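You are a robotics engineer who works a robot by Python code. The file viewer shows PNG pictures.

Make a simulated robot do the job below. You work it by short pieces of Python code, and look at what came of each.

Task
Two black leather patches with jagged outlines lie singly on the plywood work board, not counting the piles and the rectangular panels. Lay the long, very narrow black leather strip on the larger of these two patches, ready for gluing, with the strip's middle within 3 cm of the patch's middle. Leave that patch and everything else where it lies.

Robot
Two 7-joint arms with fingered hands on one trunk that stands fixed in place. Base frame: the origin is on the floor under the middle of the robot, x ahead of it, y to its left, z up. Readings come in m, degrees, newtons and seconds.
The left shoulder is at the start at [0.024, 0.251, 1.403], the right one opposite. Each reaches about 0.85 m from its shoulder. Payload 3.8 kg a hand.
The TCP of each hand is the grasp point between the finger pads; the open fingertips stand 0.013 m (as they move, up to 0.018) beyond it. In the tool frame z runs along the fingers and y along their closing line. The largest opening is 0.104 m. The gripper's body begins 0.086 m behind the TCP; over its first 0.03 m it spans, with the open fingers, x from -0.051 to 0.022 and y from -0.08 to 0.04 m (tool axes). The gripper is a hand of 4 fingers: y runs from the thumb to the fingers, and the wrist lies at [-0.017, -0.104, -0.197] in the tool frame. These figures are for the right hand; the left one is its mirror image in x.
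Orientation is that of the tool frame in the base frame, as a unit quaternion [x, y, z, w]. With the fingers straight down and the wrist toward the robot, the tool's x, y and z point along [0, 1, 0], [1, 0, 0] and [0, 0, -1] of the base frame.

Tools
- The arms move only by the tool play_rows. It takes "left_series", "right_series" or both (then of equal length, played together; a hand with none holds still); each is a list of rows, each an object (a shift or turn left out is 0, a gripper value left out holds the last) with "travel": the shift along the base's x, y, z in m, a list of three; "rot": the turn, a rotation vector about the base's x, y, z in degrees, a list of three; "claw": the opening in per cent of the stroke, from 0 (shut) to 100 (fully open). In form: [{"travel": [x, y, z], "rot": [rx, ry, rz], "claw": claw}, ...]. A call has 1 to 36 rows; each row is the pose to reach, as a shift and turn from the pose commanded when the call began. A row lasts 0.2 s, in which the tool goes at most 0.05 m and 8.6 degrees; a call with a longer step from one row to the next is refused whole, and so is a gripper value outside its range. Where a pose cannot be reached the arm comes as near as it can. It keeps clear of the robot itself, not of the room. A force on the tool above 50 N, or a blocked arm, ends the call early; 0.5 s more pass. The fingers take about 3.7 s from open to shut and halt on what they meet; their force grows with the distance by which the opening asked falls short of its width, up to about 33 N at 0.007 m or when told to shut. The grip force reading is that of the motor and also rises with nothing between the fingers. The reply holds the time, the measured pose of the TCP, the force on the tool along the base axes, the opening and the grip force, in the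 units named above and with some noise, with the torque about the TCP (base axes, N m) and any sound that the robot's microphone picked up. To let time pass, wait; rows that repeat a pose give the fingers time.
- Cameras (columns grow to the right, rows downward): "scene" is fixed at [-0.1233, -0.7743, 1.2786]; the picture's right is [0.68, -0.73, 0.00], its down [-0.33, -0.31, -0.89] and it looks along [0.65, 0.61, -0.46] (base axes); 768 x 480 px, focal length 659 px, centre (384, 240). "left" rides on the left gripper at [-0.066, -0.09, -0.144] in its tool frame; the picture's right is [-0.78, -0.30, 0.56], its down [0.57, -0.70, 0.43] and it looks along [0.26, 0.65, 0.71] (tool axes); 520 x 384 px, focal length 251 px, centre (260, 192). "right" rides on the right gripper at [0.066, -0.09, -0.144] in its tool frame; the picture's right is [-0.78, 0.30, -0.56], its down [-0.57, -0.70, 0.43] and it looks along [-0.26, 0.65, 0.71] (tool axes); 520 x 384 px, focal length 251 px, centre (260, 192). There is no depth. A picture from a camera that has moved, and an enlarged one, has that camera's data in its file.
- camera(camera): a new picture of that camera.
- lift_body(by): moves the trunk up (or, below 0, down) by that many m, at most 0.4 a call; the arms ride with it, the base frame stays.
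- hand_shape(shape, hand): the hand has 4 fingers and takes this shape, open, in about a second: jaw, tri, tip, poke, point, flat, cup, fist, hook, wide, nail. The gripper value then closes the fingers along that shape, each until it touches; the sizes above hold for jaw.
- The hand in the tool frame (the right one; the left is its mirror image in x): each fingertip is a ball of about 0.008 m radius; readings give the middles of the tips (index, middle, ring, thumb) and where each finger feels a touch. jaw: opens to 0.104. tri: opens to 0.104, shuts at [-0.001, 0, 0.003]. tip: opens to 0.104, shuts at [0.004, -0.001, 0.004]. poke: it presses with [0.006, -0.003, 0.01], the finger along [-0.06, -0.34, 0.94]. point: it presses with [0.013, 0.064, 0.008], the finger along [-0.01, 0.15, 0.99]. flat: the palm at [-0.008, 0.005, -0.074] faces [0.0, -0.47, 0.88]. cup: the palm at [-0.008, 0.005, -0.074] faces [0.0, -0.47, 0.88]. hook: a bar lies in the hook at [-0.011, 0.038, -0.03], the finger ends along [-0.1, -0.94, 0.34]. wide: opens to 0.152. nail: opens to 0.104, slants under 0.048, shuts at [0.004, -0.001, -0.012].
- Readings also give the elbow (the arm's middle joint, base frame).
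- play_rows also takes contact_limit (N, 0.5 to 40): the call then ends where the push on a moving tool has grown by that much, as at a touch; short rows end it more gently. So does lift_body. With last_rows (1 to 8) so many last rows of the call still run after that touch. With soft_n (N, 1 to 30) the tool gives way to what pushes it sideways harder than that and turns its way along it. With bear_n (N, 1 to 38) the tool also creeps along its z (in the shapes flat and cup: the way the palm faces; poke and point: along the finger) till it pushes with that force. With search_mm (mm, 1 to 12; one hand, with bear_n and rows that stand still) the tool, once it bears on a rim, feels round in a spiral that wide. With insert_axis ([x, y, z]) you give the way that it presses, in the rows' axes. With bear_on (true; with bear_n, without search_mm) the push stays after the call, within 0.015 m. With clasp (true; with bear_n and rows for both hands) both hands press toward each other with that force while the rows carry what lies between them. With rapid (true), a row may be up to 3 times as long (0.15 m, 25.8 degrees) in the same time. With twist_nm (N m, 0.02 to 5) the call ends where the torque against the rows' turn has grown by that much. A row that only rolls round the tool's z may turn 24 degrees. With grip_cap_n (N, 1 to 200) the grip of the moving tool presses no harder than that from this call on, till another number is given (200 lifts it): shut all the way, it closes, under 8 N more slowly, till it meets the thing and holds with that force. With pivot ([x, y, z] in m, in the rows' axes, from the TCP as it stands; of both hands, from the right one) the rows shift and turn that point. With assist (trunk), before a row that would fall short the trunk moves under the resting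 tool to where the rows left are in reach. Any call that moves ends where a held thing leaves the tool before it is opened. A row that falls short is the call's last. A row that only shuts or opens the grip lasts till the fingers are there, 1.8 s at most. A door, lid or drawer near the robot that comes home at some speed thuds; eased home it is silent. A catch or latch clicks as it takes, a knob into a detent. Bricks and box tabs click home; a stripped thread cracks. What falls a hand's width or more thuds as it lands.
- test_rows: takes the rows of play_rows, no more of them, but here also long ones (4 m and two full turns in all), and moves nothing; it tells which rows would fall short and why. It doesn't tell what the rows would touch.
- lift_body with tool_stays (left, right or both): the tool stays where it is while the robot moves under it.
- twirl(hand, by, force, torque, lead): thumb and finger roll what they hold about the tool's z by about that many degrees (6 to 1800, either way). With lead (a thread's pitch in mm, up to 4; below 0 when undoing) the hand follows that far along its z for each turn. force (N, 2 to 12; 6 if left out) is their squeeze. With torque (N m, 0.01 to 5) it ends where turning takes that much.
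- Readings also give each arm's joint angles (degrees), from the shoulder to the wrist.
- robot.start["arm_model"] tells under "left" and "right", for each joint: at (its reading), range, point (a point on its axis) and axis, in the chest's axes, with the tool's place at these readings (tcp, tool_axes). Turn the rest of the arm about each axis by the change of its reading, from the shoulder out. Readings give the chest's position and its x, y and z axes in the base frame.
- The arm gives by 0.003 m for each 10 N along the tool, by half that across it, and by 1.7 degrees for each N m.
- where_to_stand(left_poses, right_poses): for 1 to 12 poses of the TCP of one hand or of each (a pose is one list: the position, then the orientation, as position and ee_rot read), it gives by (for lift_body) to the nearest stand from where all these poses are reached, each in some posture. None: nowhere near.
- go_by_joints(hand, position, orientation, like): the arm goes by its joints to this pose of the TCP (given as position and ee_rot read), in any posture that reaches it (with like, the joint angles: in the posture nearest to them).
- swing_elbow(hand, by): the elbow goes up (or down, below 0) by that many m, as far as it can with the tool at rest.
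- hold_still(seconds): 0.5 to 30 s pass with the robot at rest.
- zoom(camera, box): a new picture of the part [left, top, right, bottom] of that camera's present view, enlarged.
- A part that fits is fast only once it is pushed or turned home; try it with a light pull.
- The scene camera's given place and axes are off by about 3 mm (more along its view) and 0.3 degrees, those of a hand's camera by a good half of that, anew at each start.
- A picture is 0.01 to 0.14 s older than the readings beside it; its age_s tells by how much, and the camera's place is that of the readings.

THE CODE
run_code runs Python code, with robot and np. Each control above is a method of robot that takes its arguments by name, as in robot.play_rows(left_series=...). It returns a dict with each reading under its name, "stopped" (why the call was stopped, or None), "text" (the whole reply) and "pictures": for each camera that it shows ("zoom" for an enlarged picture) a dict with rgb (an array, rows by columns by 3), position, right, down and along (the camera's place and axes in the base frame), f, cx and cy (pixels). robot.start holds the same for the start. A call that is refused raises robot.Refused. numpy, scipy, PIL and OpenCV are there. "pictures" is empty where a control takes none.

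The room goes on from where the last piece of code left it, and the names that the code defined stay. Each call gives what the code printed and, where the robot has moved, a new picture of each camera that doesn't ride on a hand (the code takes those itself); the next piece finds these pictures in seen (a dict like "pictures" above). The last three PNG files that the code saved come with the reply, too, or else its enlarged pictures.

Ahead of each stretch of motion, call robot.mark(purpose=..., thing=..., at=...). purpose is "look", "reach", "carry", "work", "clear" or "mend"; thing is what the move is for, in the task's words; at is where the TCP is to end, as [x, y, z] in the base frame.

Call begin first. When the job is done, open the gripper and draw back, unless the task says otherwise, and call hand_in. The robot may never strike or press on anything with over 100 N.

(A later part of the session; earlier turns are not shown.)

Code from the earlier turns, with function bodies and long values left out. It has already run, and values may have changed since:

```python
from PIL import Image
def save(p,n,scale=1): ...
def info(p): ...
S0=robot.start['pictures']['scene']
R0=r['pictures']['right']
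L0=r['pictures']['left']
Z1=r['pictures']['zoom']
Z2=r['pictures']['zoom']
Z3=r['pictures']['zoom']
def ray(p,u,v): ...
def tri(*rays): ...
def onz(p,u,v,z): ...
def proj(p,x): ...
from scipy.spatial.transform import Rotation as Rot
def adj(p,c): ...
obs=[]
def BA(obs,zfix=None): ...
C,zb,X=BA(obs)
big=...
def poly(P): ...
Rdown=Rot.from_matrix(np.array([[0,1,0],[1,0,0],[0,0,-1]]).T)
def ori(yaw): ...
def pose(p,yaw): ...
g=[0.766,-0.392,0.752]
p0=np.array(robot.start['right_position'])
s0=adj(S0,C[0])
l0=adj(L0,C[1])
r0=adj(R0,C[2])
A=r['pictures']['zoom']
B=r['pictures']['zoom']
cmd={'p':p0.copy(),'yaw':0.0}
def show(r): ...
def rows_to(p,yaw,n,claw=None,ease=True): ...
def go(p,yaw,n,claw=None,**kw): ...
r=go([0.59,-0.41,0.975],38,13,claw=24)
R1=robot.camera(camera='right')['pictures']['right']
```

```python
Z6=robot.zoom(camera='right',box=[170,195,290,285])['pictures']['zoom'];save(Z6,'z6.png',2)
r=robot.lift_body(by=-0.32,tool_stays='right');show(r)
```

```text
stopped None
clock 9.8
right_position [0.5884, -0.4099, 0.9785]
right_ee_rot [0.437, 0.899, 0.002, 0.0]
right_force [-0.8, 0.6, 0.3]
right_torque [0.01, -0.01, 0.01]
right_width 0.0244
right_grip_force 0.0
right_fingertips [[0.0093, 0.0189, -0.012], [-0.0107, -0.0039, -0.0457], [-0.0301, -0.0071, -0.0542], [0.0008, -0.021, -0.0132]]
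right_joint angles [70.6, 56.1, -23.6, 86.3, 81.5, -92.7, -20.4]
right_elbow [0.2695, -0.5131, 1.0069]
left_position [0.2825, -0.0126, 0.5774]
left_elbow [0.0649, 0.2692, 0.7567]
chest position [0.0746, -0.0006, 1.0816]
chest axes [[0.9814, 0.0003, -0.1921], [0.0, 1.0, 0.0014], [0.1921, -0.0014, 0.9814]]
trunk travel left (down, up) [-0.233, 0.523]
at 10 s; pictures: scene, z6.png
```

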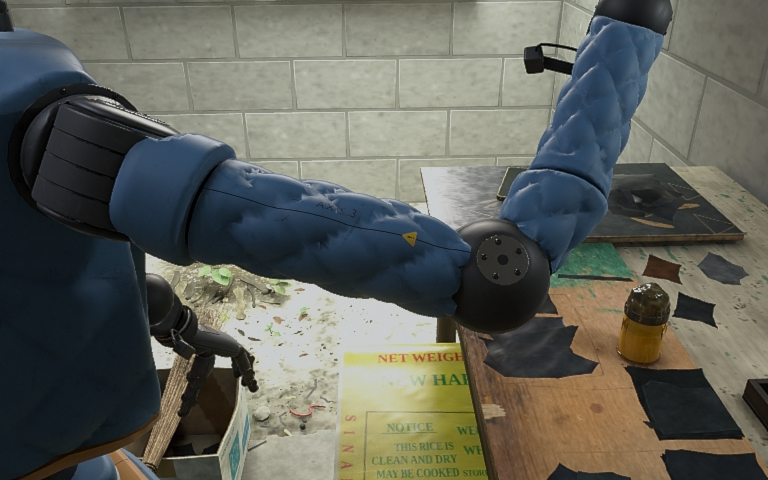

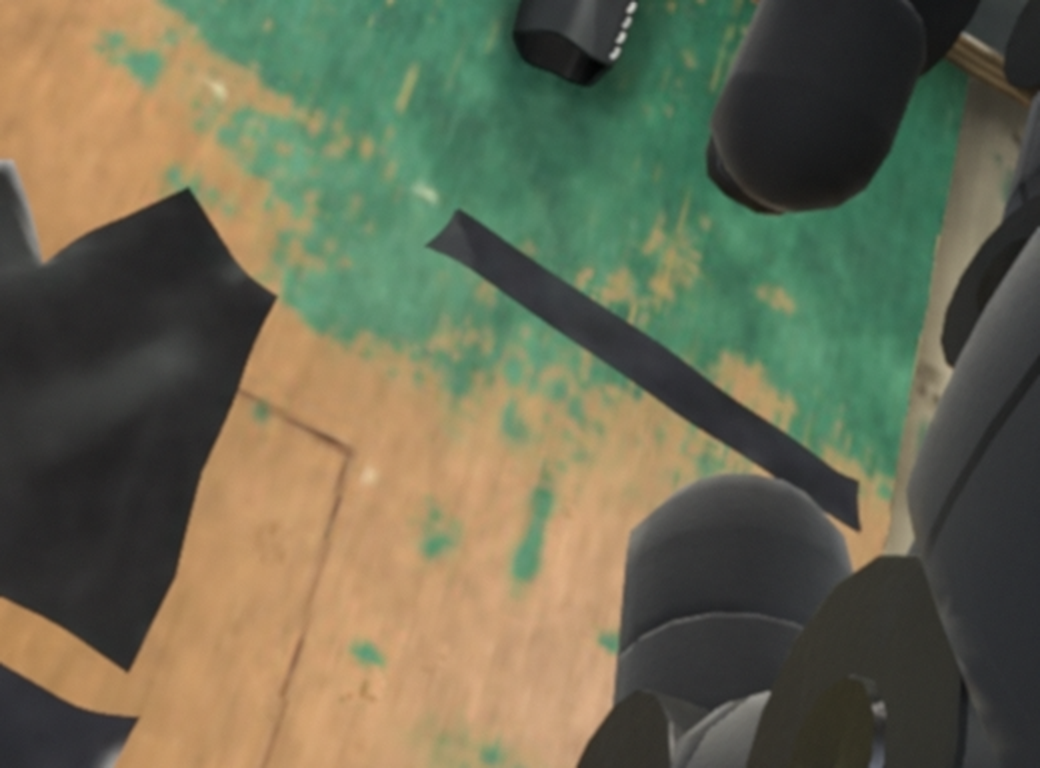

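```python
# obs indices: 13..22 are prs without 4,5
add={13:(458,209),14:(426,246),15:(858,482),16:(860,531),17:(351,452),19:(367,654),20:(129,671),22:(425,191),5:(277,296),6:(188,187)}
for k,(u,v) in add.items(): obs[k][0].append((2,Z6,u/2,v/2))
C,zb,X=BA(obs)
print(X[13:17],X[13:17].mean(0))
z6=adj(Z6,C[2])
sc=np.array([onz(z6,add[k][0]/2,add[k][1]/2,zb+.001) for k in(13,14,15,16)]);print(sc,sc.mean(0))
d=sc[2:].mean(0)-sc[:2].mean(0);print(np.linalg.norm(d),np.degrees(np.arctan2(d[1],d[0])))
r=robot.test_rows(right_series=rows_to([0.765,-0.391,0.78],38,12));print(r['text'])
```

```text
cost 16.13561440749282 224 z 0.7390545664554627 0.0024428703443079344
[[-0.4159  0.3605  1.1388 -0.7143 -2.1785  0.355 ]
 [ 1.0648 -0.1116 -0.8975  0.1438  1.073   0.2719]
 [ 0.9612 -0.0895  0.0726 -0.0426  1.3364  0.426 ]]
[[ 0.726  -0.3432  0.7406]
 [ 0.7157 -0.3481  0.7397]
 [ 0.793  -0.4309  0.7403]
 [ 0.7878 -0.4402  0.7399]] [ 0.7556 -0.3906  0.7401]
[[ 0.7262 -0.343   0.7401]
 [ 0.7155 -0.3482  0.7401]
 [ 0.7931 -0.4308  0.7401]
 [ 0.7876 -0.4404  0.7401]] [ 0.7556 -0.3906  0.7401]
0.11373487746952683 -52.29890917555761
right hand would fall short: row 10, 11, 12 (row 10: the arm is stretched; short by 0.014 m and 0.0 degrees; the last pose is in reach with the trunk moved by -0.05 m; with assist the robot looks for a place from which the rows are in reach)
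right fingertips at the last pose, as now bent (base frame): [[0.773, -0.371, 0.794], [0.767, -0.401, 0.828], [0.777, -0.418, 0.836], [0.746, -0.402, 0.795]]
at 10 s; pictures: scene
```

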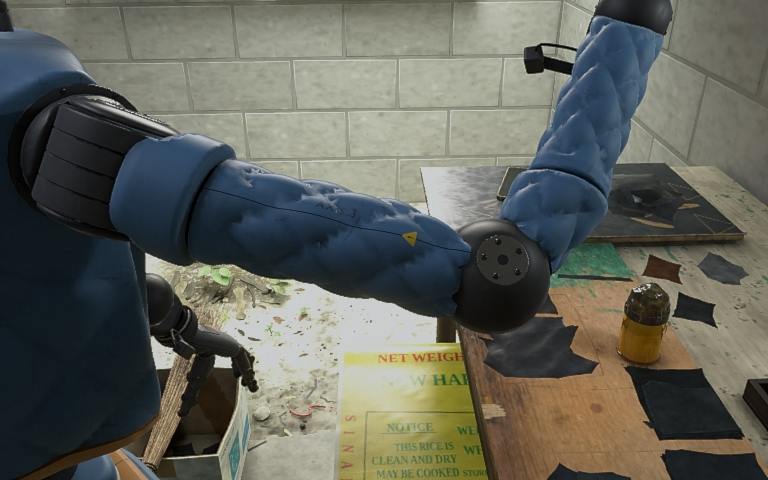

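```python
for p in ([0.760,-0.394,0.738],[0.770,-0.394,0.735],[0.785,-0.394,0.735]):
    r=robot.test_rows(right_series=rows_to(p,38,3));print(r['text'])
```

```text
right hand would fall short: row 3 (row 3: the arm is stretched; short by 0.038 m and 0.0 degrees; the last pose is in reach with the trunk moved by -0.15 m; with assist the robot looks for a place from which the rows are in reach)
right fingertips at the last pose, as now bent (base frame): [[0.768, -0.374, 0.752], [0.762, -0.404, 0.786], [0.772, -0.421, 0.794], [0.741, -0.405, 0.753]]
right hand would fall short: row 3 (row 3: the arm is stretched; short by 0.053 m and 0.0 degrees; the last pose is in reach with the trunk moved by -0.2 m; with assist the robot looks for a place from which the rows are in reach)
right fingertips at the last pose, as now bent (base frame): [[0.778, -0.374, 0.749], [0.772, -0.404, 0.783], [0.782, -0.421, 0.791], [0.751, -0.405, 0.75]]
right hand would fall short: row 3 (row 3: the arm is stretched; short by 0.071 m and 0.0 degrees; the last pose is in reach with the trunk moved by -0.2 m; with assist the robot looks for a place from which the rows are in reach)
right fingertips at the last pose, as now bent (base frame): [[0.793, -0.374, 0.749], [0.787, -0.404, 0.783], [0.797, -0.421, 0.791], [0.766, -0.405, 0.75]]
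at 10 s; pictures: scene
```

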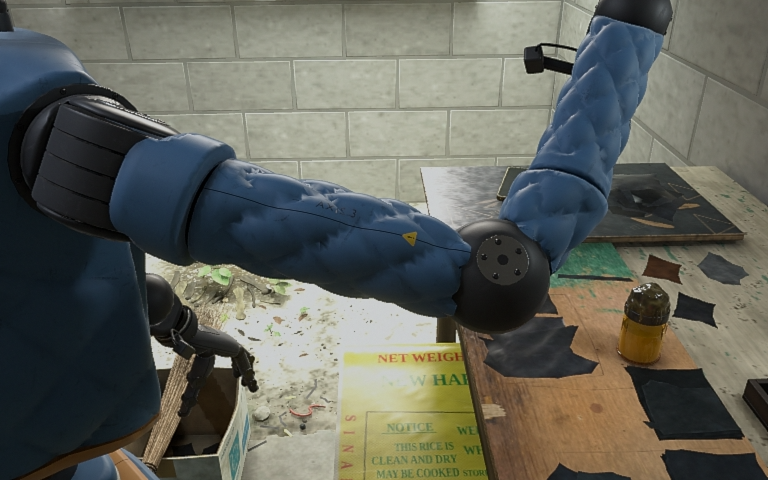

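```python
t=robot.test_rows(right_series=rows_to([0.728,-0.397,0.84],38,9));print(t['text'])
if 'every row' in t['text']:
    r=go([0.728,-0.397,0.84],38,9);show(r)
    r=robot.lift_body(by=-0.17,tool_stays='right');show(r)
    R2=robot.camera(camera='right')['pictures']['right'];save(R2,'r2.png',2)
    L2=robot.camera(camera='left')['pictures']['left'];save(L2,'l2.png',1.5)
```

```text
every row is in reach
right fingertips at the last pose, as now bent (base frame): [[0.736, -0.377, 0.854], [0.73, -0.407, 0.888], [0.74, -0.424, 0.896], [0.709, -0.408, 0.855]]
stopped None
clock 12.1
right_position [0.7276, -0.3971, 0.8416]
right_ee_rot [0.436, 0.9, 0.001, -0.002]
right_force [-1.4, -0.4, 0.9]
right_torque [-0.02, 0.01, 0.01]
right_width 0.0244
right_grip_force 0.1
right_fingertips [[0.0093, 0.0189, -0.012], [-0.0107, -0.0039, -0.0457], [-0.0301, -0.0071, -0.0542], [0.0008, -0.021, -0.0132]]
right_joint angles [80.5, 32.6, -32.4, 38.2, 69.4, -75.5, -47.4]
right_elbow [0.3635, -0.407, 1.0074]
left_position [0.2824, -0.0126, 0.5769]
left_elbow [0.0649, 0.2692, 0.7567]
chest position [0.0751, -0.0004, 1.0815]
chest axes [[0.9813, 0.0002, -0.1926], [0.0, 1.0, 0.0012], [0.1926, -0.0012, 0.9813]]
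trunk travel left (down, up) [-0.233, 0.523]
stopped None
clock 13.8
right_position [0.7262, -0.3955, 0.8447]
right_ee_rot [0.438, 0.899, 0.002, 0.0]
right_force [-0.2, -0.1, -0.1]
right_torque [-0.03, 0.02, 0.01]
right_width 0.0244
right_grip_force 0.0
right_fingertips [[0.0093, 0.0189, -0.012], [-0.0107, -0.0039, -0.0457], [-0.0301, -0.0071, -0.0542], [0.0008, -0.021, -0.0132]]
right_joint angles [85.7, 39.5, -31.3, 55.8, 70.9, -84.9, -35.6]
right_elbow [0.3699, -0.4422, 0.9367]
left_position [0.2767, -0.0141, 0.4922]
left_elbow [0.1085, 0.285, 0.6828]
chest position [0.1066, -0.0012, 1.0041]
chest axes [[0.9613, 0.0003, -0.2756], [0.0, 1.0, 0.0012], [0.2756, -0.0011, 0.9613]]
trunk travel left (down, up) [-0.156, 0.6]
at 14 s; pictures: scene, r2.png, l2.png
```

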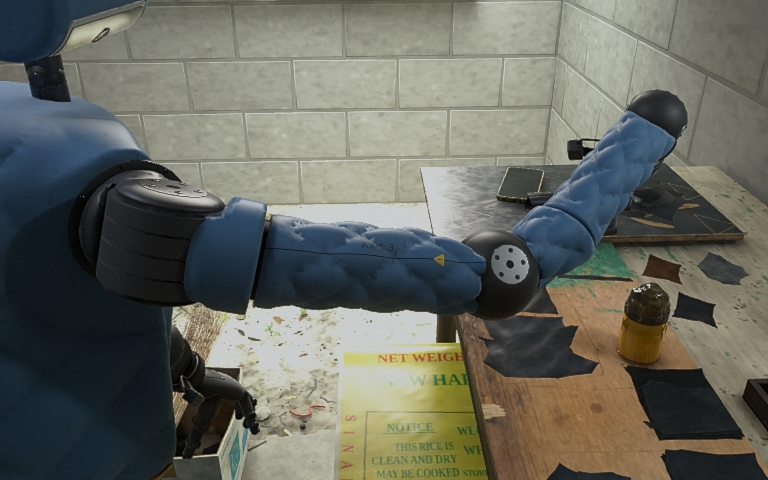

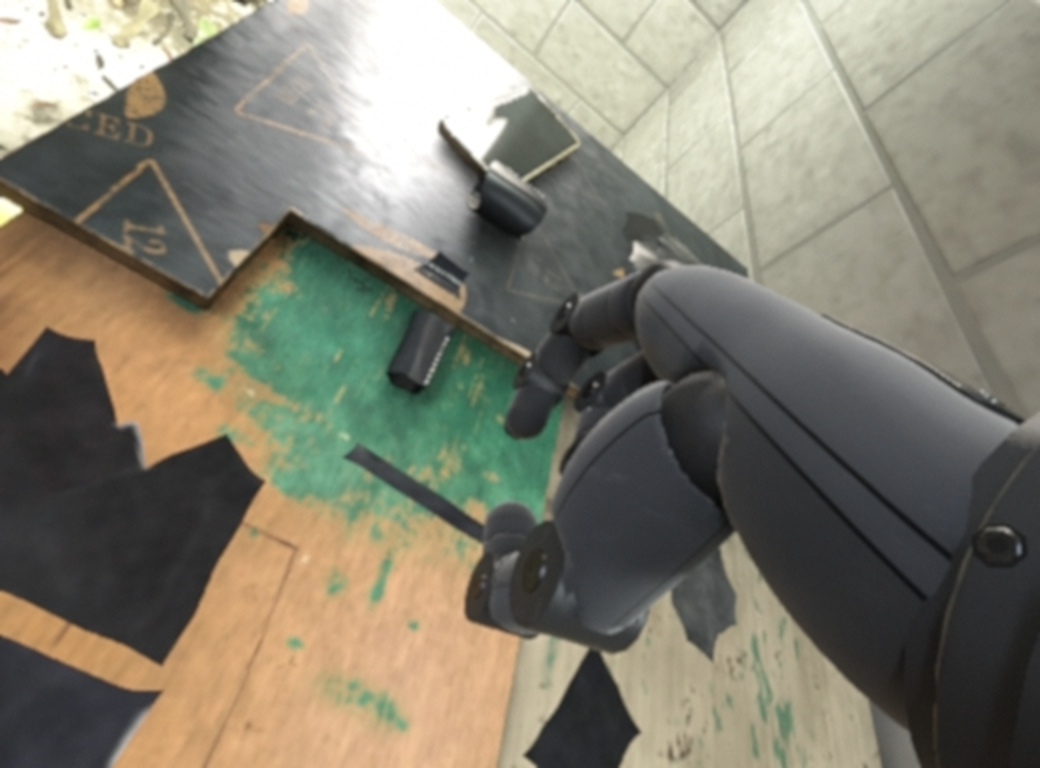

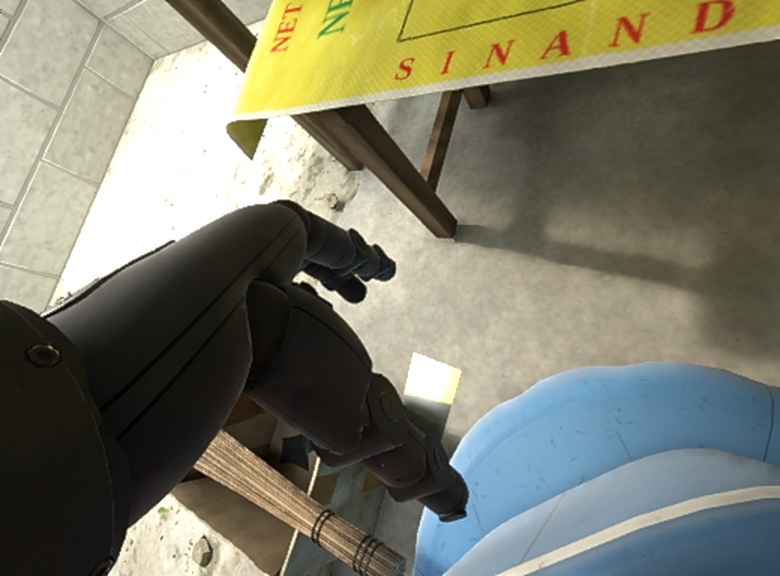

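```python
print(r['text'])
Z7=robot.zoom(camera='right',box=[110,200,280,330])['pictures']['zoom'];save(Z7,'z7.png',2)
for p in ([0.760,-0.394,0.738],[0.750,-0.394,0.738],[0.745,-0.385,0.738]):
    t=robot.test_rows(right_series=rows_to(p,38,3));print(t['text'])
```

```text
clock: 13.8
left_position: [0.2767, -0.0141, 0.4922]
left_ee_rot: [0.704, 0.703, -0.07, -0.068]
left_force: [-0.5, 0.6, 0.0]
left_torque: [-0.04, 0.0, 0.0]
left_width: 0.1037
left_grip_force: 0.1
left_shape: jaw
left_fingertips: [[-0.0122, 0.0591, 0.0028], [0.0107, 0.0606, 0.0045], [0.0353, 0.0601, 0.0001], [-0.0005, -0.0596, 0.0012]]
left_joint angles: [11.5, 10.9, -70.0, 112.7, -24.7, -91.3, 67.7]
left_elbow: [0.1085, 0.285, 0.6828]
left hand out of reach, approached as far as the arm can: row 1 (row 1: the arm would meet the robot's body; short by 0.094 m and 0.0 degrees)
right_position: [0.7262, -0.3955, 0.8447]
right_ee_rot: [0.438, 0.899, 0.002, 0.0]
right_force: [-0.2, -0.1, -0.1]
right_torque: [-0.03, 0.02, 0.01]
right_width: 0.0244
right_grip_force: 0.0
right_shape: nail
right_fingertips: [[0.0093, 0.0189, -0.012], [-0.0107, -0.0039, -0.0457], [-0.0301, -0.0071, -0.0542], [0.0008, -0.021, -0.0132]]
right_joint angles: [85.7, 39.5, -31.3, 55.8, 70.9, -84.9, -35.6]
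right_elbow: [0.3699, -0.4422, 0.9367]
trunk travel left (down, up): [-0.156, 0.6]
chest position: [0.1066, -0.0012, 1.0041]
chest axes: [[0.9613, 0.0003, -0.2756], [0.0, 1.0, 0.0012], [0.2756, -0.0011, 0.9613]]
every row is in reach
right fingertips at the last pose, as now bent (base frame): [[0.768, -0.375, 0.753], [0.763, -0.405, 0.787], [0.772, -0.421, 0.795], [0.742, -0.406, 0.754]]
every row is in reach
right fingertips at the last pose, as now bent (base frame): [[0.758, -0.375, 0.753], [0.753, -0.405, 0.787], [0.762, -0.421, 0.795], [0.732, -0.406, 0.754]]
every row is in reach
right fingertips at the last pose, as now bent (base frame): [[0.753, -0.366, 0.753], [0.748, -0.396, 0.787], [0.757, -0.412, 0.795], [0.727, -0.397, 0.754]]
at 14 s; pictures: scene, z7.png
```

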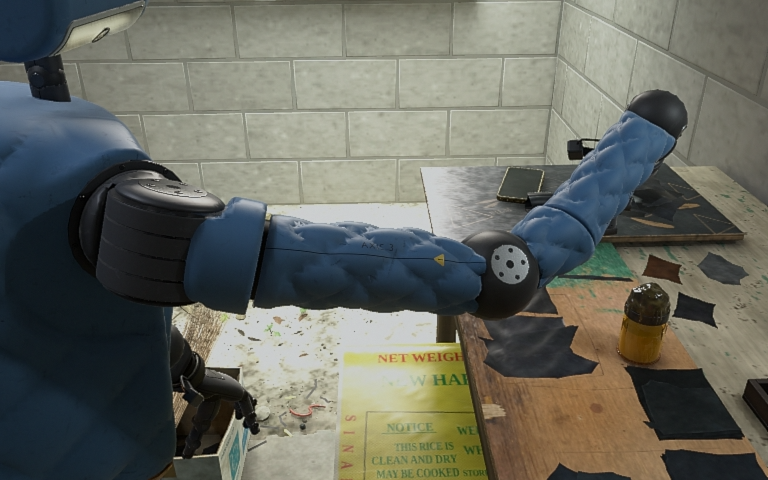

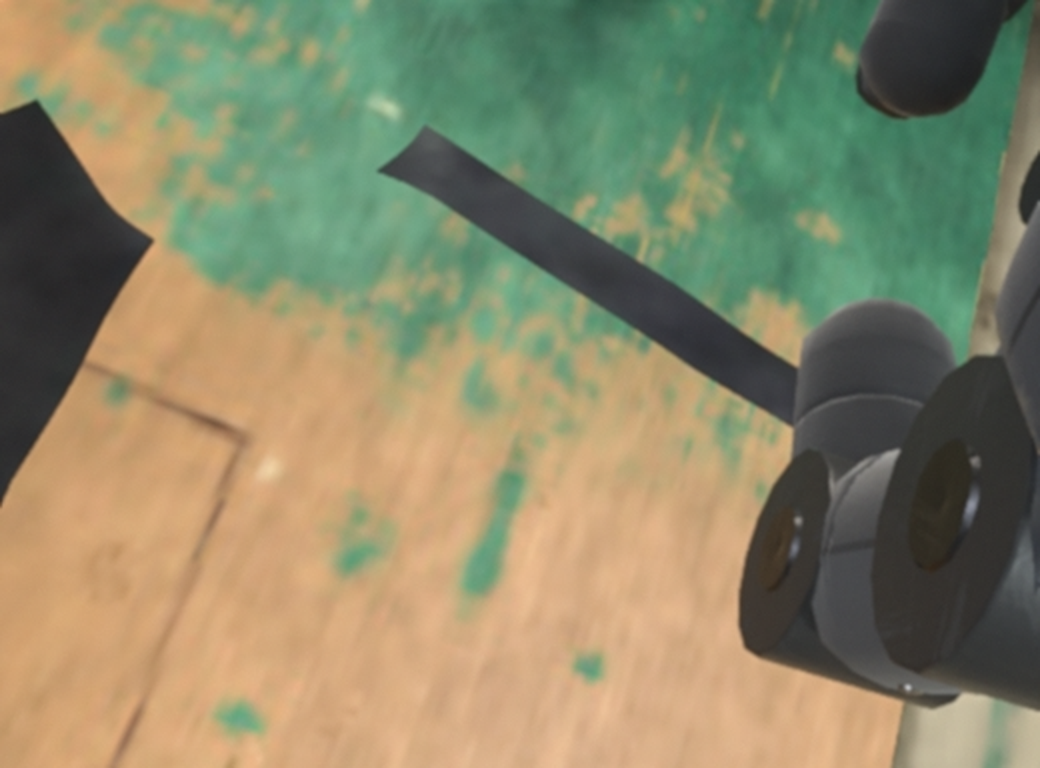

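```python
add7={13:(426,125),14:(377,171),17:(248,438),18:(589,666),19:(240,718),22:(384,106),5:(154,241),6:(37,100)}
for k,(u,v) in add7.items(): obs[k][0].append((2,Z7,u/2,v/2))
obs.append(([(2,Z7,268/2,468/2),(2,Z6,368/2,476/2),(2,Z2,351/2,587/2),(0,Z1,352/1.5,543/1.5)],0,0.0003))
obs.append(([(2,Z7,819/2,226/2),(2,Z6,775/2,298/2),(2,Z2,485/2,387/2),(0,Z1,665/1.5,298/1.5)],0,0.0003))
C,zb,X=BA(obs)
print(X[13:17],X[13:17].mean(0))
z7=adj(Z7,C[2])
for P in (z7,Z7):
    e=np.array([onz(P,u/2,v/2,zb+.001) for u,v in [(426,125),(377,171),(680,285),(650,340),(797,368),(792,427)]]);print(e)
    n=np.array([np.cos(np.radians(38)),np.sin(np.radians(38)),0]);tx=np.array([-n[1],n[0],0]);print(e@n,e@tx)
print(X[13:17]@n,X[13:17]@tx)
z3=adj(Z3,C[0]);PB=np.array([onz(z3,u/1.5,v/1.5,zb+.002) for u,v in big]);print(poly(PB),(PB.min(0)+PB.max(0))/2)
jb=onz(z3,955/1.5,440/1.5,zb);print('jar',jb)
```

```text
cost 26.043855611654063 258 z 0.7385441314199839 0.0020326526541190816
[[ 0.5952  0.5633  0.8277 -0.68   -2.5992 -0.3694]
 [ 0.9729 -0.0719 -1.2833 -0.2362  0.8587 -0.4553]
 [ 1.836   1.0131  0.3815  1.6876  1.1701 -0.4801]]
[[ 0.7288 -0.3429  0.74  ]
 [ 0.7181 -0.348   0.7392]
 [ 0.7962 -0.4307  0.74  ]
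 [ 0.791  -0.4401  0.7395]] [ 0.7586 -0.3904  0.7397]
[[ 0.7291 -0.3426  0.7395]
 [ 0.718  -0.348   0.7395]
 [ 0.763  -0.3856  0.7395]
 [ 0.7529 -0.3926  0.7395]
 [ 0.7791 -0.4086  0.7395]
 [ 0.7728 -0.4178  0.7395]]
[0.3636 0.3516 0.3638 0.3516 0.3623 0.3518] [-0.7189 -0.7163 -0.7736 -0.7729 -0.8017 -0.805 ]
[[ 0.7242 -0.3406  0.7395]
 [ 0.7132 -0.3459  0.7395]
 [ 0.7577 -0.3835  0.7395]
 [ 0.7477 -0.3904  0.7395]
 [ 0.7736 -0.4065  0.7395]
 [ 0.7674 -0.4156  0.7395]]
[0.3609 0.349  0.3609 0.3488 0.3594 0.3489] [-0.7143 -0.7116 -0.7687 -0.768  -0.7966 -0.7999]
[0.3632 0.3517 0.3623 0.3524] [-0.7189 -0.7164 -0.8296 -0.8338]
(np.float64(0.016692133787406624), array([ 0.5392, -0.4154])) [ 0.542  -0.415   0.7405]
jar [ 0.6252 -0.5257  0.7385]
at 14 s; pictures: none, as the robot has not moved
```

```python
from PIL import ImageDraw
rr_=robot.zoom(camera='right',box=[205,190,315,272]);Z8=rr_['pictures']['zoom']
print([k for k in rr_.keys()])
def tool(r): return np.array(r['right_position']),Rot.from_quat(r['right_ee_rot']).as_matrix()
P,Rm=tool(r)
def overlay(p,pts,name,scale=2):
    im=Image.fromarray(np.clip((p['rgb']/255.)**0.6*255,0,255).astype(np.uint8));im=im.resize((int(im.width*scale),int(im.height*scale)),Image.LANCZOS);d=ImageDraw.Draw(im)
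    for q,x,rad,col in pts:
        u,v=proj(q,x)*scale;R_=rad*q['f']*scale/((np.array(x)-q['position'])@np.array(q['along']))
        d.ellipse([u-R_,v-R_,u+R_,v+R_],outline=col)
    im.save(name)
pts=[]
for i in(0,3):
    x=P+Rm@np.array(r['right_fingertips'][i])
    pts+=[(Z8,x,.008,'red'),(adj(Z8,C[2]),x,.008,'yellow')]
overlay(Z8,pts,'o.png')
print(Rm.T@(np.array(Z8['position'])-P))
```

```text
['stopped', 'text', '4.68 times; it has an f, cx and cy of its own', 'pictures']
[ 0.0649 -0.0904 -0.1396]
at 14 s; pictures: o.png
```

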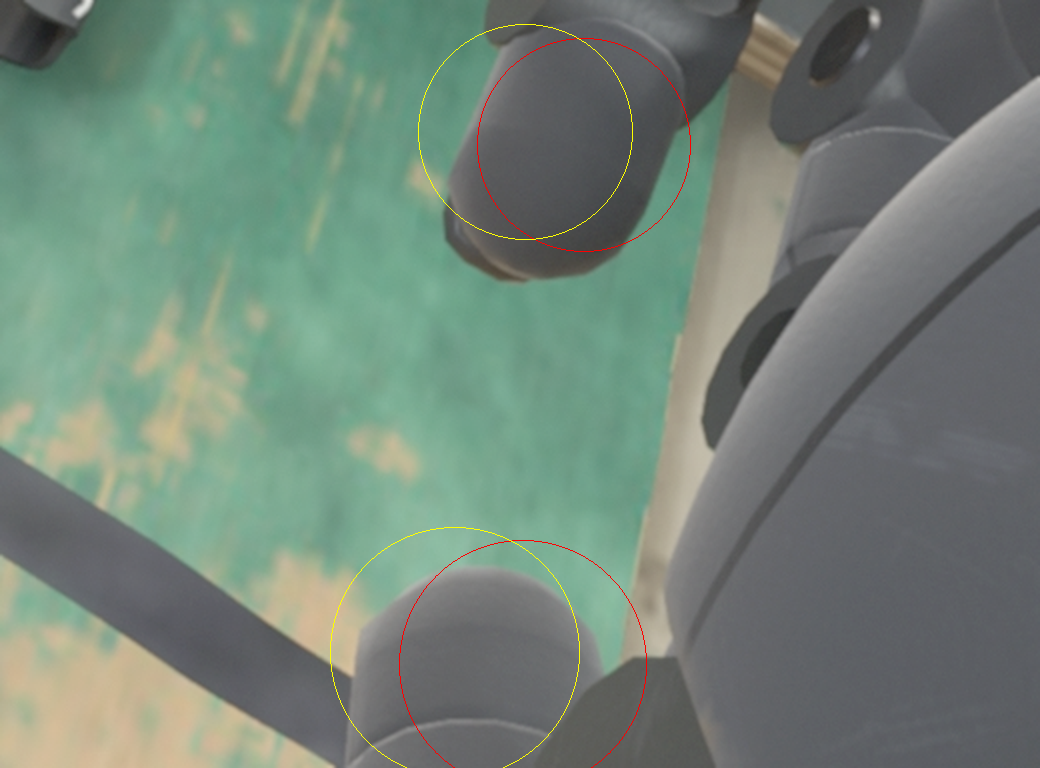

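```python
def camB(p): return np.array([p['right'],p['down'],p['along']]).T
P_,R_=tool(robot.start);print(R_.T@(np.array(R0['position'])-P_),R_.T@camB(R0))
ct=np.array([0.066,-0.09,-0.144]);Bt=Rm.T@camB(Z8);print(Bt)
Bt=Rot.from_matrix((Bt+R_.T@camB(R0))/2).as_matrix()
def tool_from_cam(p):
    R=camB(p)@Bt.T;return np.array(p['position'])-R@ct,R
for q in (R2,Z7,Z8):print(tool_from_cam(q)[0],q['position'])
P,Rm=tool_from_cam(Z8)
pts=[]
for i in(0,3):
    x=P+Rm@np.array(r['right_fingertips'][i])
    pts+=[(Z8,x,.008,'red'),(adj(Z8,C[2]),x,.008,'yellow')]
overlay(Z8,pts,'o.png')
```

```text
[ 0.0653 -0.0907 -0.1424] [[-0.7764 -0.5728 -0.263 ]
 [ 0.2962 -0.7     0.6498]
 [-0.5563  0.4266  0.7131]]
[[-0.776  -0.5733 -0.2629]
 [ 0.2983 -0.7009  0.6479]
 [-0.5556  0.4245  0.715 ]]
[ 0.7265 -0.3967  0.8402] [ 0.6148 -0.4006  0.9841]
[ 0.7265 -0.3967  0.8402] [ 0.6148 -0.4006  0.9841]
[ 0.7265 -0.3967  0.8402] [ 0.6148 -0.4006  0.9841]
at 14 s; pictures: o.png
```

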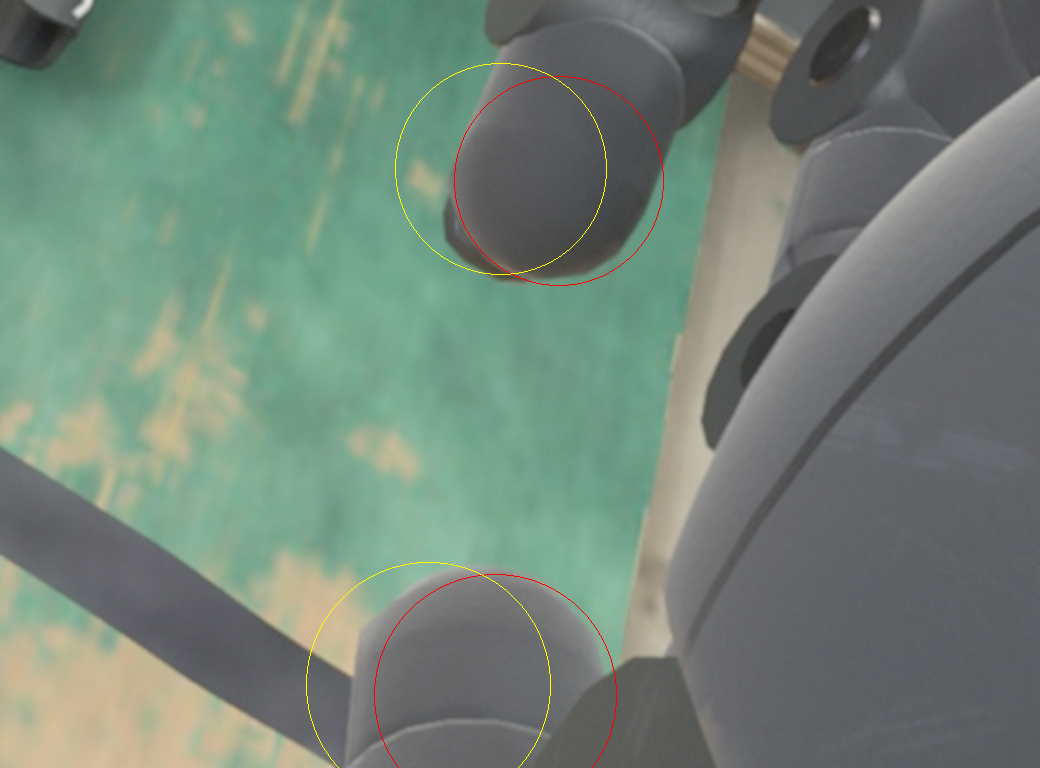

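```python
robot.mark(purpose='reach',thing='long narrow black leather strip',at=[0.759,-0.392,0.737])
r=go([0.7595,-0.3925,0.752],38,8);show(r)
R3=robot.camera(camera='right')['pictures']['right'];save(R3,'r3.png',2)
Z9=robot.zoom(camera='right',box=[150,170,310,290])['pictures']['zoom'];save(Z9,'z9.png',2)
print(tool_from_cam(Z9)[0])
```

```text
stopped None
clock 15.7
right_position [0.7587, -0.3921, 0.7552]
right_ee_rot [0.436, 0.9, 0.002, -0.001]
right_force [0.1, 1.1, 0.1]
right_torque [-0.04, 0.05, 0.02]
right_width 0.0244
right_grip_force 0.0
right_fingertips [[0.0093, 0.0189, -0.012], [-0.0107, -0.0039, -0.0457], [-0.0301, -0.0071, -0.0542], [0.0008, -0.021, -0.0132]]
right_joint angles [84.0, 32.3, -31.9, 39.0, 68.9, -74.7, -47.1]
right_elbow [0.3948, -0.4068, 0.9205]
left_position [0.2766, -0.0126, 0.4926]
left_elbow [0.1085, 0.285, 0.6828]
chest position [0.1068, -0.0011, 1.0041]
chest axes [[0.9612, 0.0003, -0.2759], [0.0, 1.0, 0.0011], [0.2759, -0.0011, 0.9612]]
trunk travel left (down, up) [-0.156, 0.6]
[ 0.7577 -0.3932  0.7512]
at 16 s; pictures: scene, r3.png, z9.png
```

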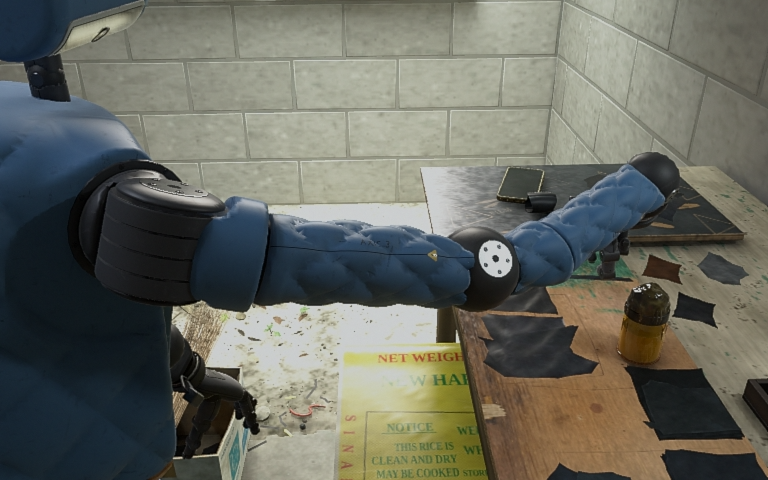

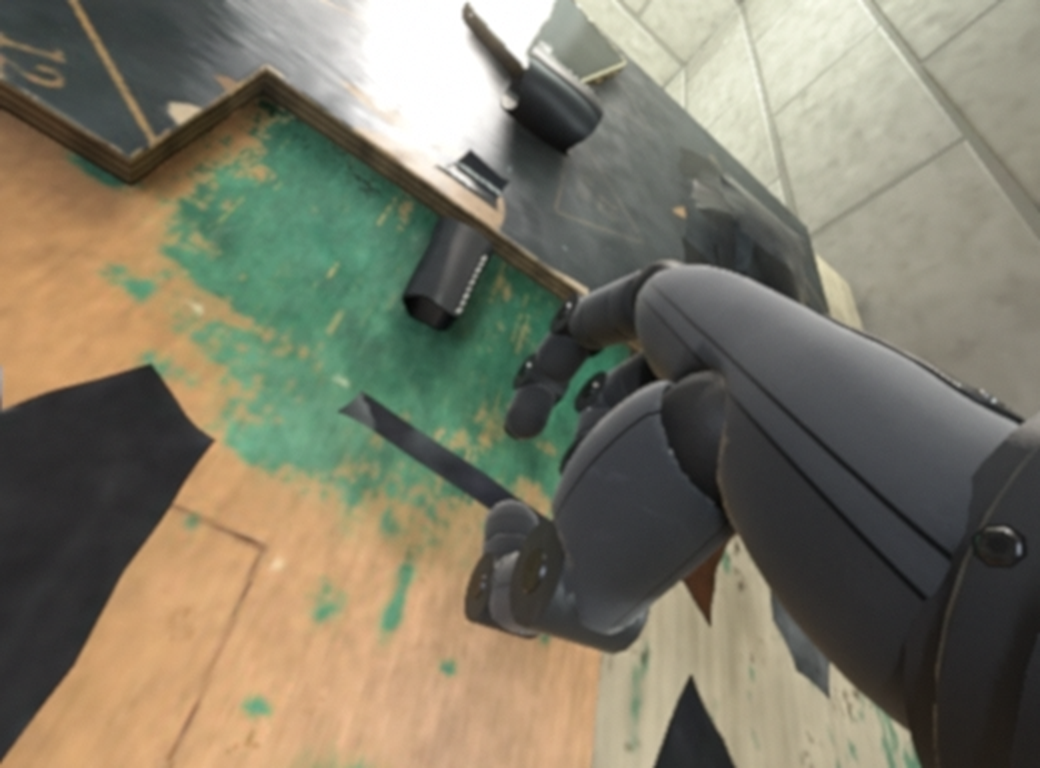

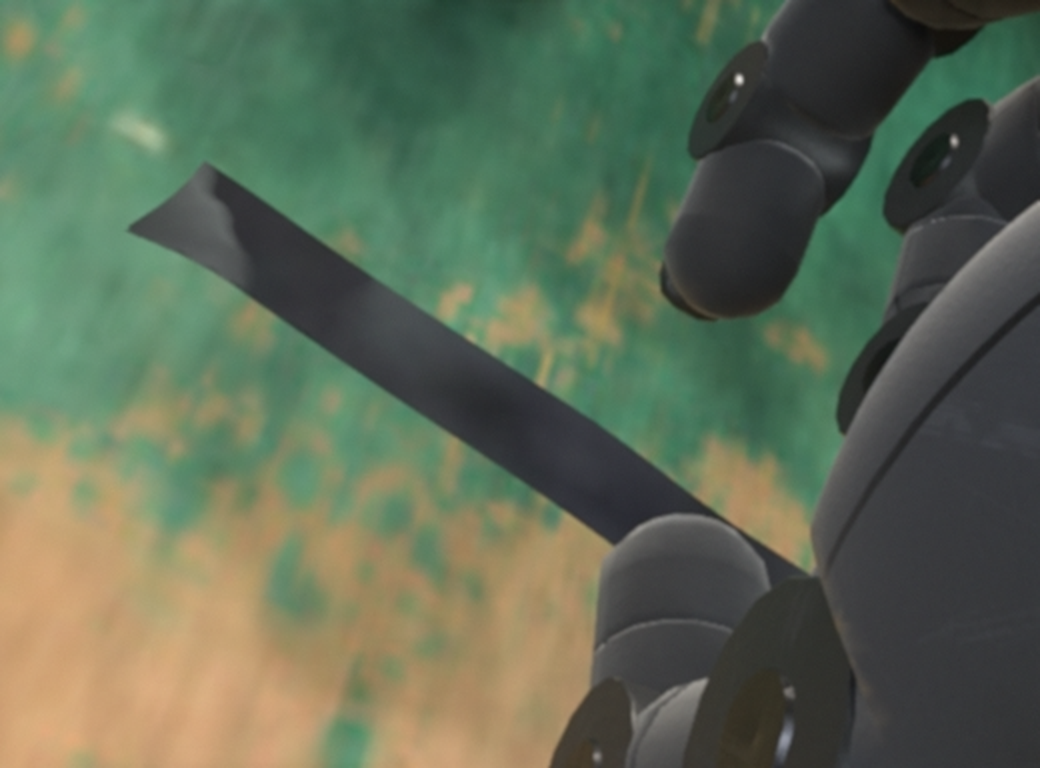

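```python
m=[((426,125),Z9,(206,161)),((377,171),Z9,(127,230)),((384,106),Z9,(141,132)),((819,226),Z9,(797,345)),((248,438),R3,(265,546)),((589,666),R3,(448,667)),((240,718),R3,(257,707)),((268,468),R3,(277,565))]
for a,q,b in m:
    x,e=tri(ray(Z7,a[0]/2,a[1]/2),ray(q,b[0]/2,b[1]/2));print(x,np.round(e,4))
P,Rm=tool_from_cam(Z9)
for z in(.738,.740,.742):
    e=np.array([onz(Z9,u/2,v/2,z) for u,v in [(206,161),(127,230),(600,425),(545,497),(720,515),(612,545)]])
    print(z);print(((e-P)@Rm).T)
A=robot.zoom(camera='scene',box=[545,225,673,305])['pictures']['zoom'];save(A,'a.png',1.5)
```

```text
[ 0.7277 -0.3388  0.7318] [0. 0.]
[ 0.7178 -0.3433  0.7281] [0. 0.]
[ 0.7236 -0.3321  0.7277] [0.0001 0.0001]
[ 0.7962 -0.3836  0.7336] [0.0003 0.0003]
[ 0.6807 -0.3791  0.7376] [0.0002 0.0002]
[ 0.7148 -0.433   0.741 ] [0.0001 0.0001]
[ 0.6668 -0.4147  0.7414] [0.0002 0.0002]
[ 0.6824 -0.3847  0.7354] [0.0005 0.0005]
0.738
[[ 0.0615  0.064   0.0071  0.0098 -0.0116  0.0001]
 [ 0.0062 -0.006   0.0058 -0.006   0.0045 -0.0065]
 [ 0.0134  0.0134  0.0132  0.0132  0.0132  0.0132]]
0.74
[[ 0.0615  0.064   0.0078  0.0106 -0.0107  0.0009]
 [ 0.0049 -0.0071  0.0046 -0.007   0.0033 -0.0076]
 [ 0.0114  0.0114  0.0112  0.0112  0.0112  0.0112]]
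0.742
[[ 0.0616  0.064   0.0086  0.0113 -0.0097  0.0018]
 [ 0.0037 -0.0081  0.0033 -0.0081  0.0021 -0.0087]
 [ 0.0094  0.0094  0.0092  0.0092  0.0092  0.0092]]
at 16 s; pictures: a.png
```

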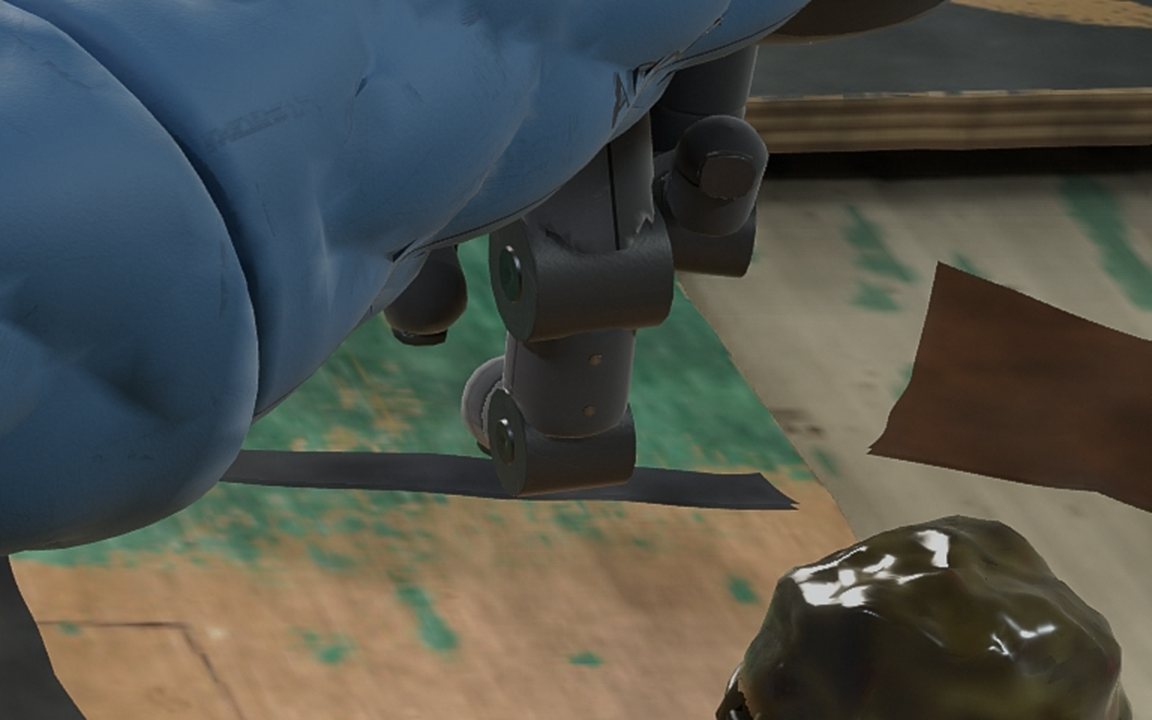

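```python
ti=P+Rm@np.array(r['right_fingertips'][0]);tt=P+Rm@np.array(r['right_fingertips'][3])
a_=adj(A,C[0]);print(proj(a_,ti)*1.5,proj(a_,tt)*1.5)
off=((proj(a_,ti)*1.5-[426,296])+(proj(a_,tt)*1.5-[505,398]))/2;print(off)
z1=adj(Z1,C[0]);z9=adj(Z9,C[2]*0.2)
for a,b in [((253,352),(206,161)),((247,387),(127,230)),((207,358),(141,132)),((665,298),(797,345))]:
    x,e=tri(ray(z1,*(np.array(a)+off)/1.5),ray(z9,b[0]/2,b[1]/2));print(x,(x-P)@Rm,np.round(e,4))
```

```text
[403.1835 310.8007] [496.5605 420.4769]
[-15.628   18.6388]
[ 0.7261 -0.3414  0.737 ] [0.0603 0.0071 0.0144] [0.0003 0.0003]
[ 0.715  -0.3468  0.7368] [ 0.0628 -0.005   0.0146] [0.0003 0.0003]
[ 0.721  -0.3356  0.7355] [0.0679 0.0066 0.0159] [0. 0.]
[ 0.7954 -0.3847  0.7359] [-0.0166  0.0348  0.0153] [0.0003 0.0003]
at 16 s; pictures: none, as the robot has not moved
```

```python
r=go(cmd['p']+n*0.0015+[0,0,-0.011],38,3);print(r['right_position'],r['right_force'])
r=robot.play_rows(right_series=[{'travel':[0,0,0]}]*6,bear_n=3);print(r['text'])
Za=robot.zoom(camera='right',box=[150,170,310,290])['pictures']['zoom'];save(Za,'za.png',2)
if r['right_force'][2]>1.8:
    r=robot.play_rows(right_series=[{'claw':0}]*3,bear_n=3,grip_cap_n=5);print(r['text'])
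    Zb=robot.zoom(camera='right',box=[150,170,310,290])['pictures']['zoom'];save(Zb,'zb.png',2)
    A=robot.zoom(camera='scene',box=[545,225,673,305])['pictures']['zoom'];save(A,'a.png',1.5)
```

```text
[0.7609, -0.3904, 0.7443] [-0.6, 0.0, -0.3]
clock: 18.4
left_position: [0.2766, -0.0125, 0.4926]
left_ee_rot: [0.704, 0.703, -0.07, -0.068]
left_force: [0.5, -0.4, -0.2]
left_mean force: [-0.08, 0.09, 0.05]
left_torque: [0.0, 0.04, -0.02]
left_width: 0.1037
left_grip_force: 0.0
left_shape: jaw
left_fingertips: [[-0.0122, 0.0591, 0.0028], [0.0107, 0.0606, 0.0045], [0.0353, 0.0601, 0.0001], [-0.0005, -0.0596, 0.0012]]
left_joint angles: [11.5, 10.9, -70.0, 112.6, -24.7, -91.3, 67.7]
left_elbow: [0.1085, 0.285, 0.6828]
right_position: [0.7605, -0.392, 0.7351]
right_ee_rot: [0.438, 0.899, 0.002, -0.001]
right_force: [-0.2, 0.5, 0.7]
right_mean force: [0.02, 0.23, 0.05]
right_torque: [0.0, 0.0, -0.01]
right_width: 0.0244
right_grip_force: 0.1
right_shape: nail
right_fingertips: [[0.0093, 0.0189, -0.012], [-0.0107, -0.0039, -0.0457], [-0.0301, -0.0071, -0.0542], [0.0008, -0.021, -0.0132]]
right_touch: [-, -, -, [0.0058, -0.016, -0.004]]
right_joint angles: [83.4, 31.1, -31.6, 36.1, 68.9, -72.7, -49.3]
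right_elbow: [0.3925, -0.4024, 0.9174]
right joints allow a turn about the tool's z of: [120.0, 0.0]
trunk travel left (down, up): [-0.156, 0.6]
chest position: [0.1067, -0.001, 1.0041]
chest axes: [[0.9612, 0.0003, -0.2757], [0.0, 1.0, 0.001], [0.2757, -0.001, 0.9612]]
at 18 s; pictures: scene, za.png
```

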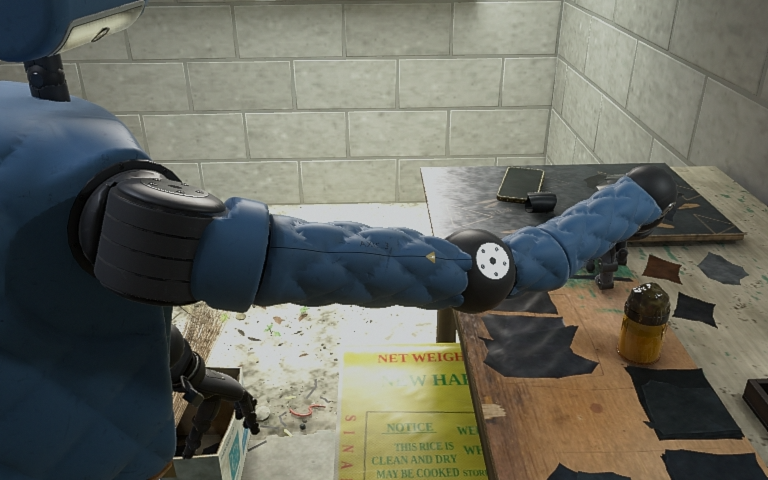

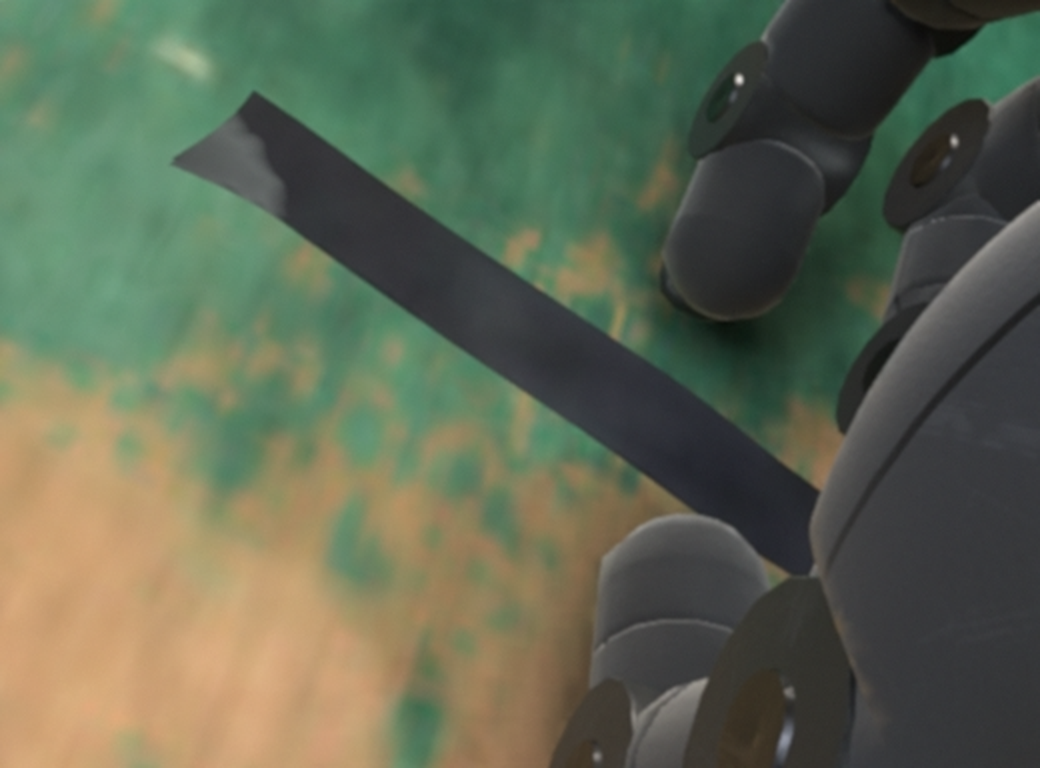

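```python
def sh(r):
    for k in ('stopped','clock','right_position','right_ee_rot','right_force','right_mean force','right_torque','right_width','right_grip_force','right_fingertips','right_touch','right_joint angles','right_elbow'):
        if k in r: print(k,r[k])
    for ln in r['text'].split('\n'):
        if not ln.startswith(('left_','right_','clock','chest','trunk')): print('  >',ln)
r=robot.play_rows(right_series=[{'travel':[0,0,0]}]*4,bear_n=3);sh(r)
if max(r['right_force'][2],r['right_mean force'][2])>1.8:
    r=robot.play_rows(right_series=[{'claw':0}]*3,bear_n=3,grip_cap_n=5);sh(r)
Zb=robot.zoom(camera='right',box=[150,170,310,290])['pictures']['zoom'];save(Zb,'zb.png',2)
A=robot.zoom(camera='scene',box=[545,225,673,305])['pictures']['zoom'];save(A,'a.png',1.5)
```

```text
stopped None
clock 19.7
right_position [0.7595, -0.3924, 0.735]
right_ee_rot [0.436, 0.9, 0.0, -0.001]
right_force [0.3, 1.0, 2.3]
right_mean force [-0.7, -0.02, 2.3]
right_torque [-0.01, 0.02, -0.02]
right_width 0.026
right_grip_force 0.1
right_fingertips [[0.0093, 0.0189, -0.012], [-0.0107, -0.0039, -0.0457], [-0.0301, -0.0071, -0.0542], [0.0001, -0.0213, -0.0139]]
right_touch [[0.009, 0.0182, -0.0046], None, None, [0.0036, -0.0168, -0.0045]]
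right_joint angles [83.4, 31.1, -31.6, 35.9, 68.9, -72.6, -49.5]
right_elbow [0.3925, -0.4024, 0.9174]
  > right joints allow a turn about the tool's z of: [120.0, 0.0]
stopped None
clock 22.2
right_position [0.7598, -0.3928, 0.7372]
right_ee_rot [0.436, 0.9, 0.0, -0.001]
right_force [-0.1, -0.7, 1.4]
right_mean force [-0.18, -0.6, 2.21]
right_torque [0.01, 0.01, -0.02]
right_width 0.0001
right_grip_force 4.8
right_fingertips [[0.0073, 0.002, -0.0122], [-0.0112, -0.0025, -0.0536], [-0.0301, -0.0066, -0.0611], [0.0003, -0.0123, -0.0133]]
right_touch [None, None, None, [0.0054, -0.0068, -0.0038]]
right_joint angles [83.3, 31.2, -31.6, 36.4, 68.8, -72.8, -49.2]
right_elbow [0.3951, -0.406, 0.9139]
  > right joints allow a turn about the tool's z of: [120.0, 0.0]
at 22 s; pictures: scene, zb.png, a.png
```

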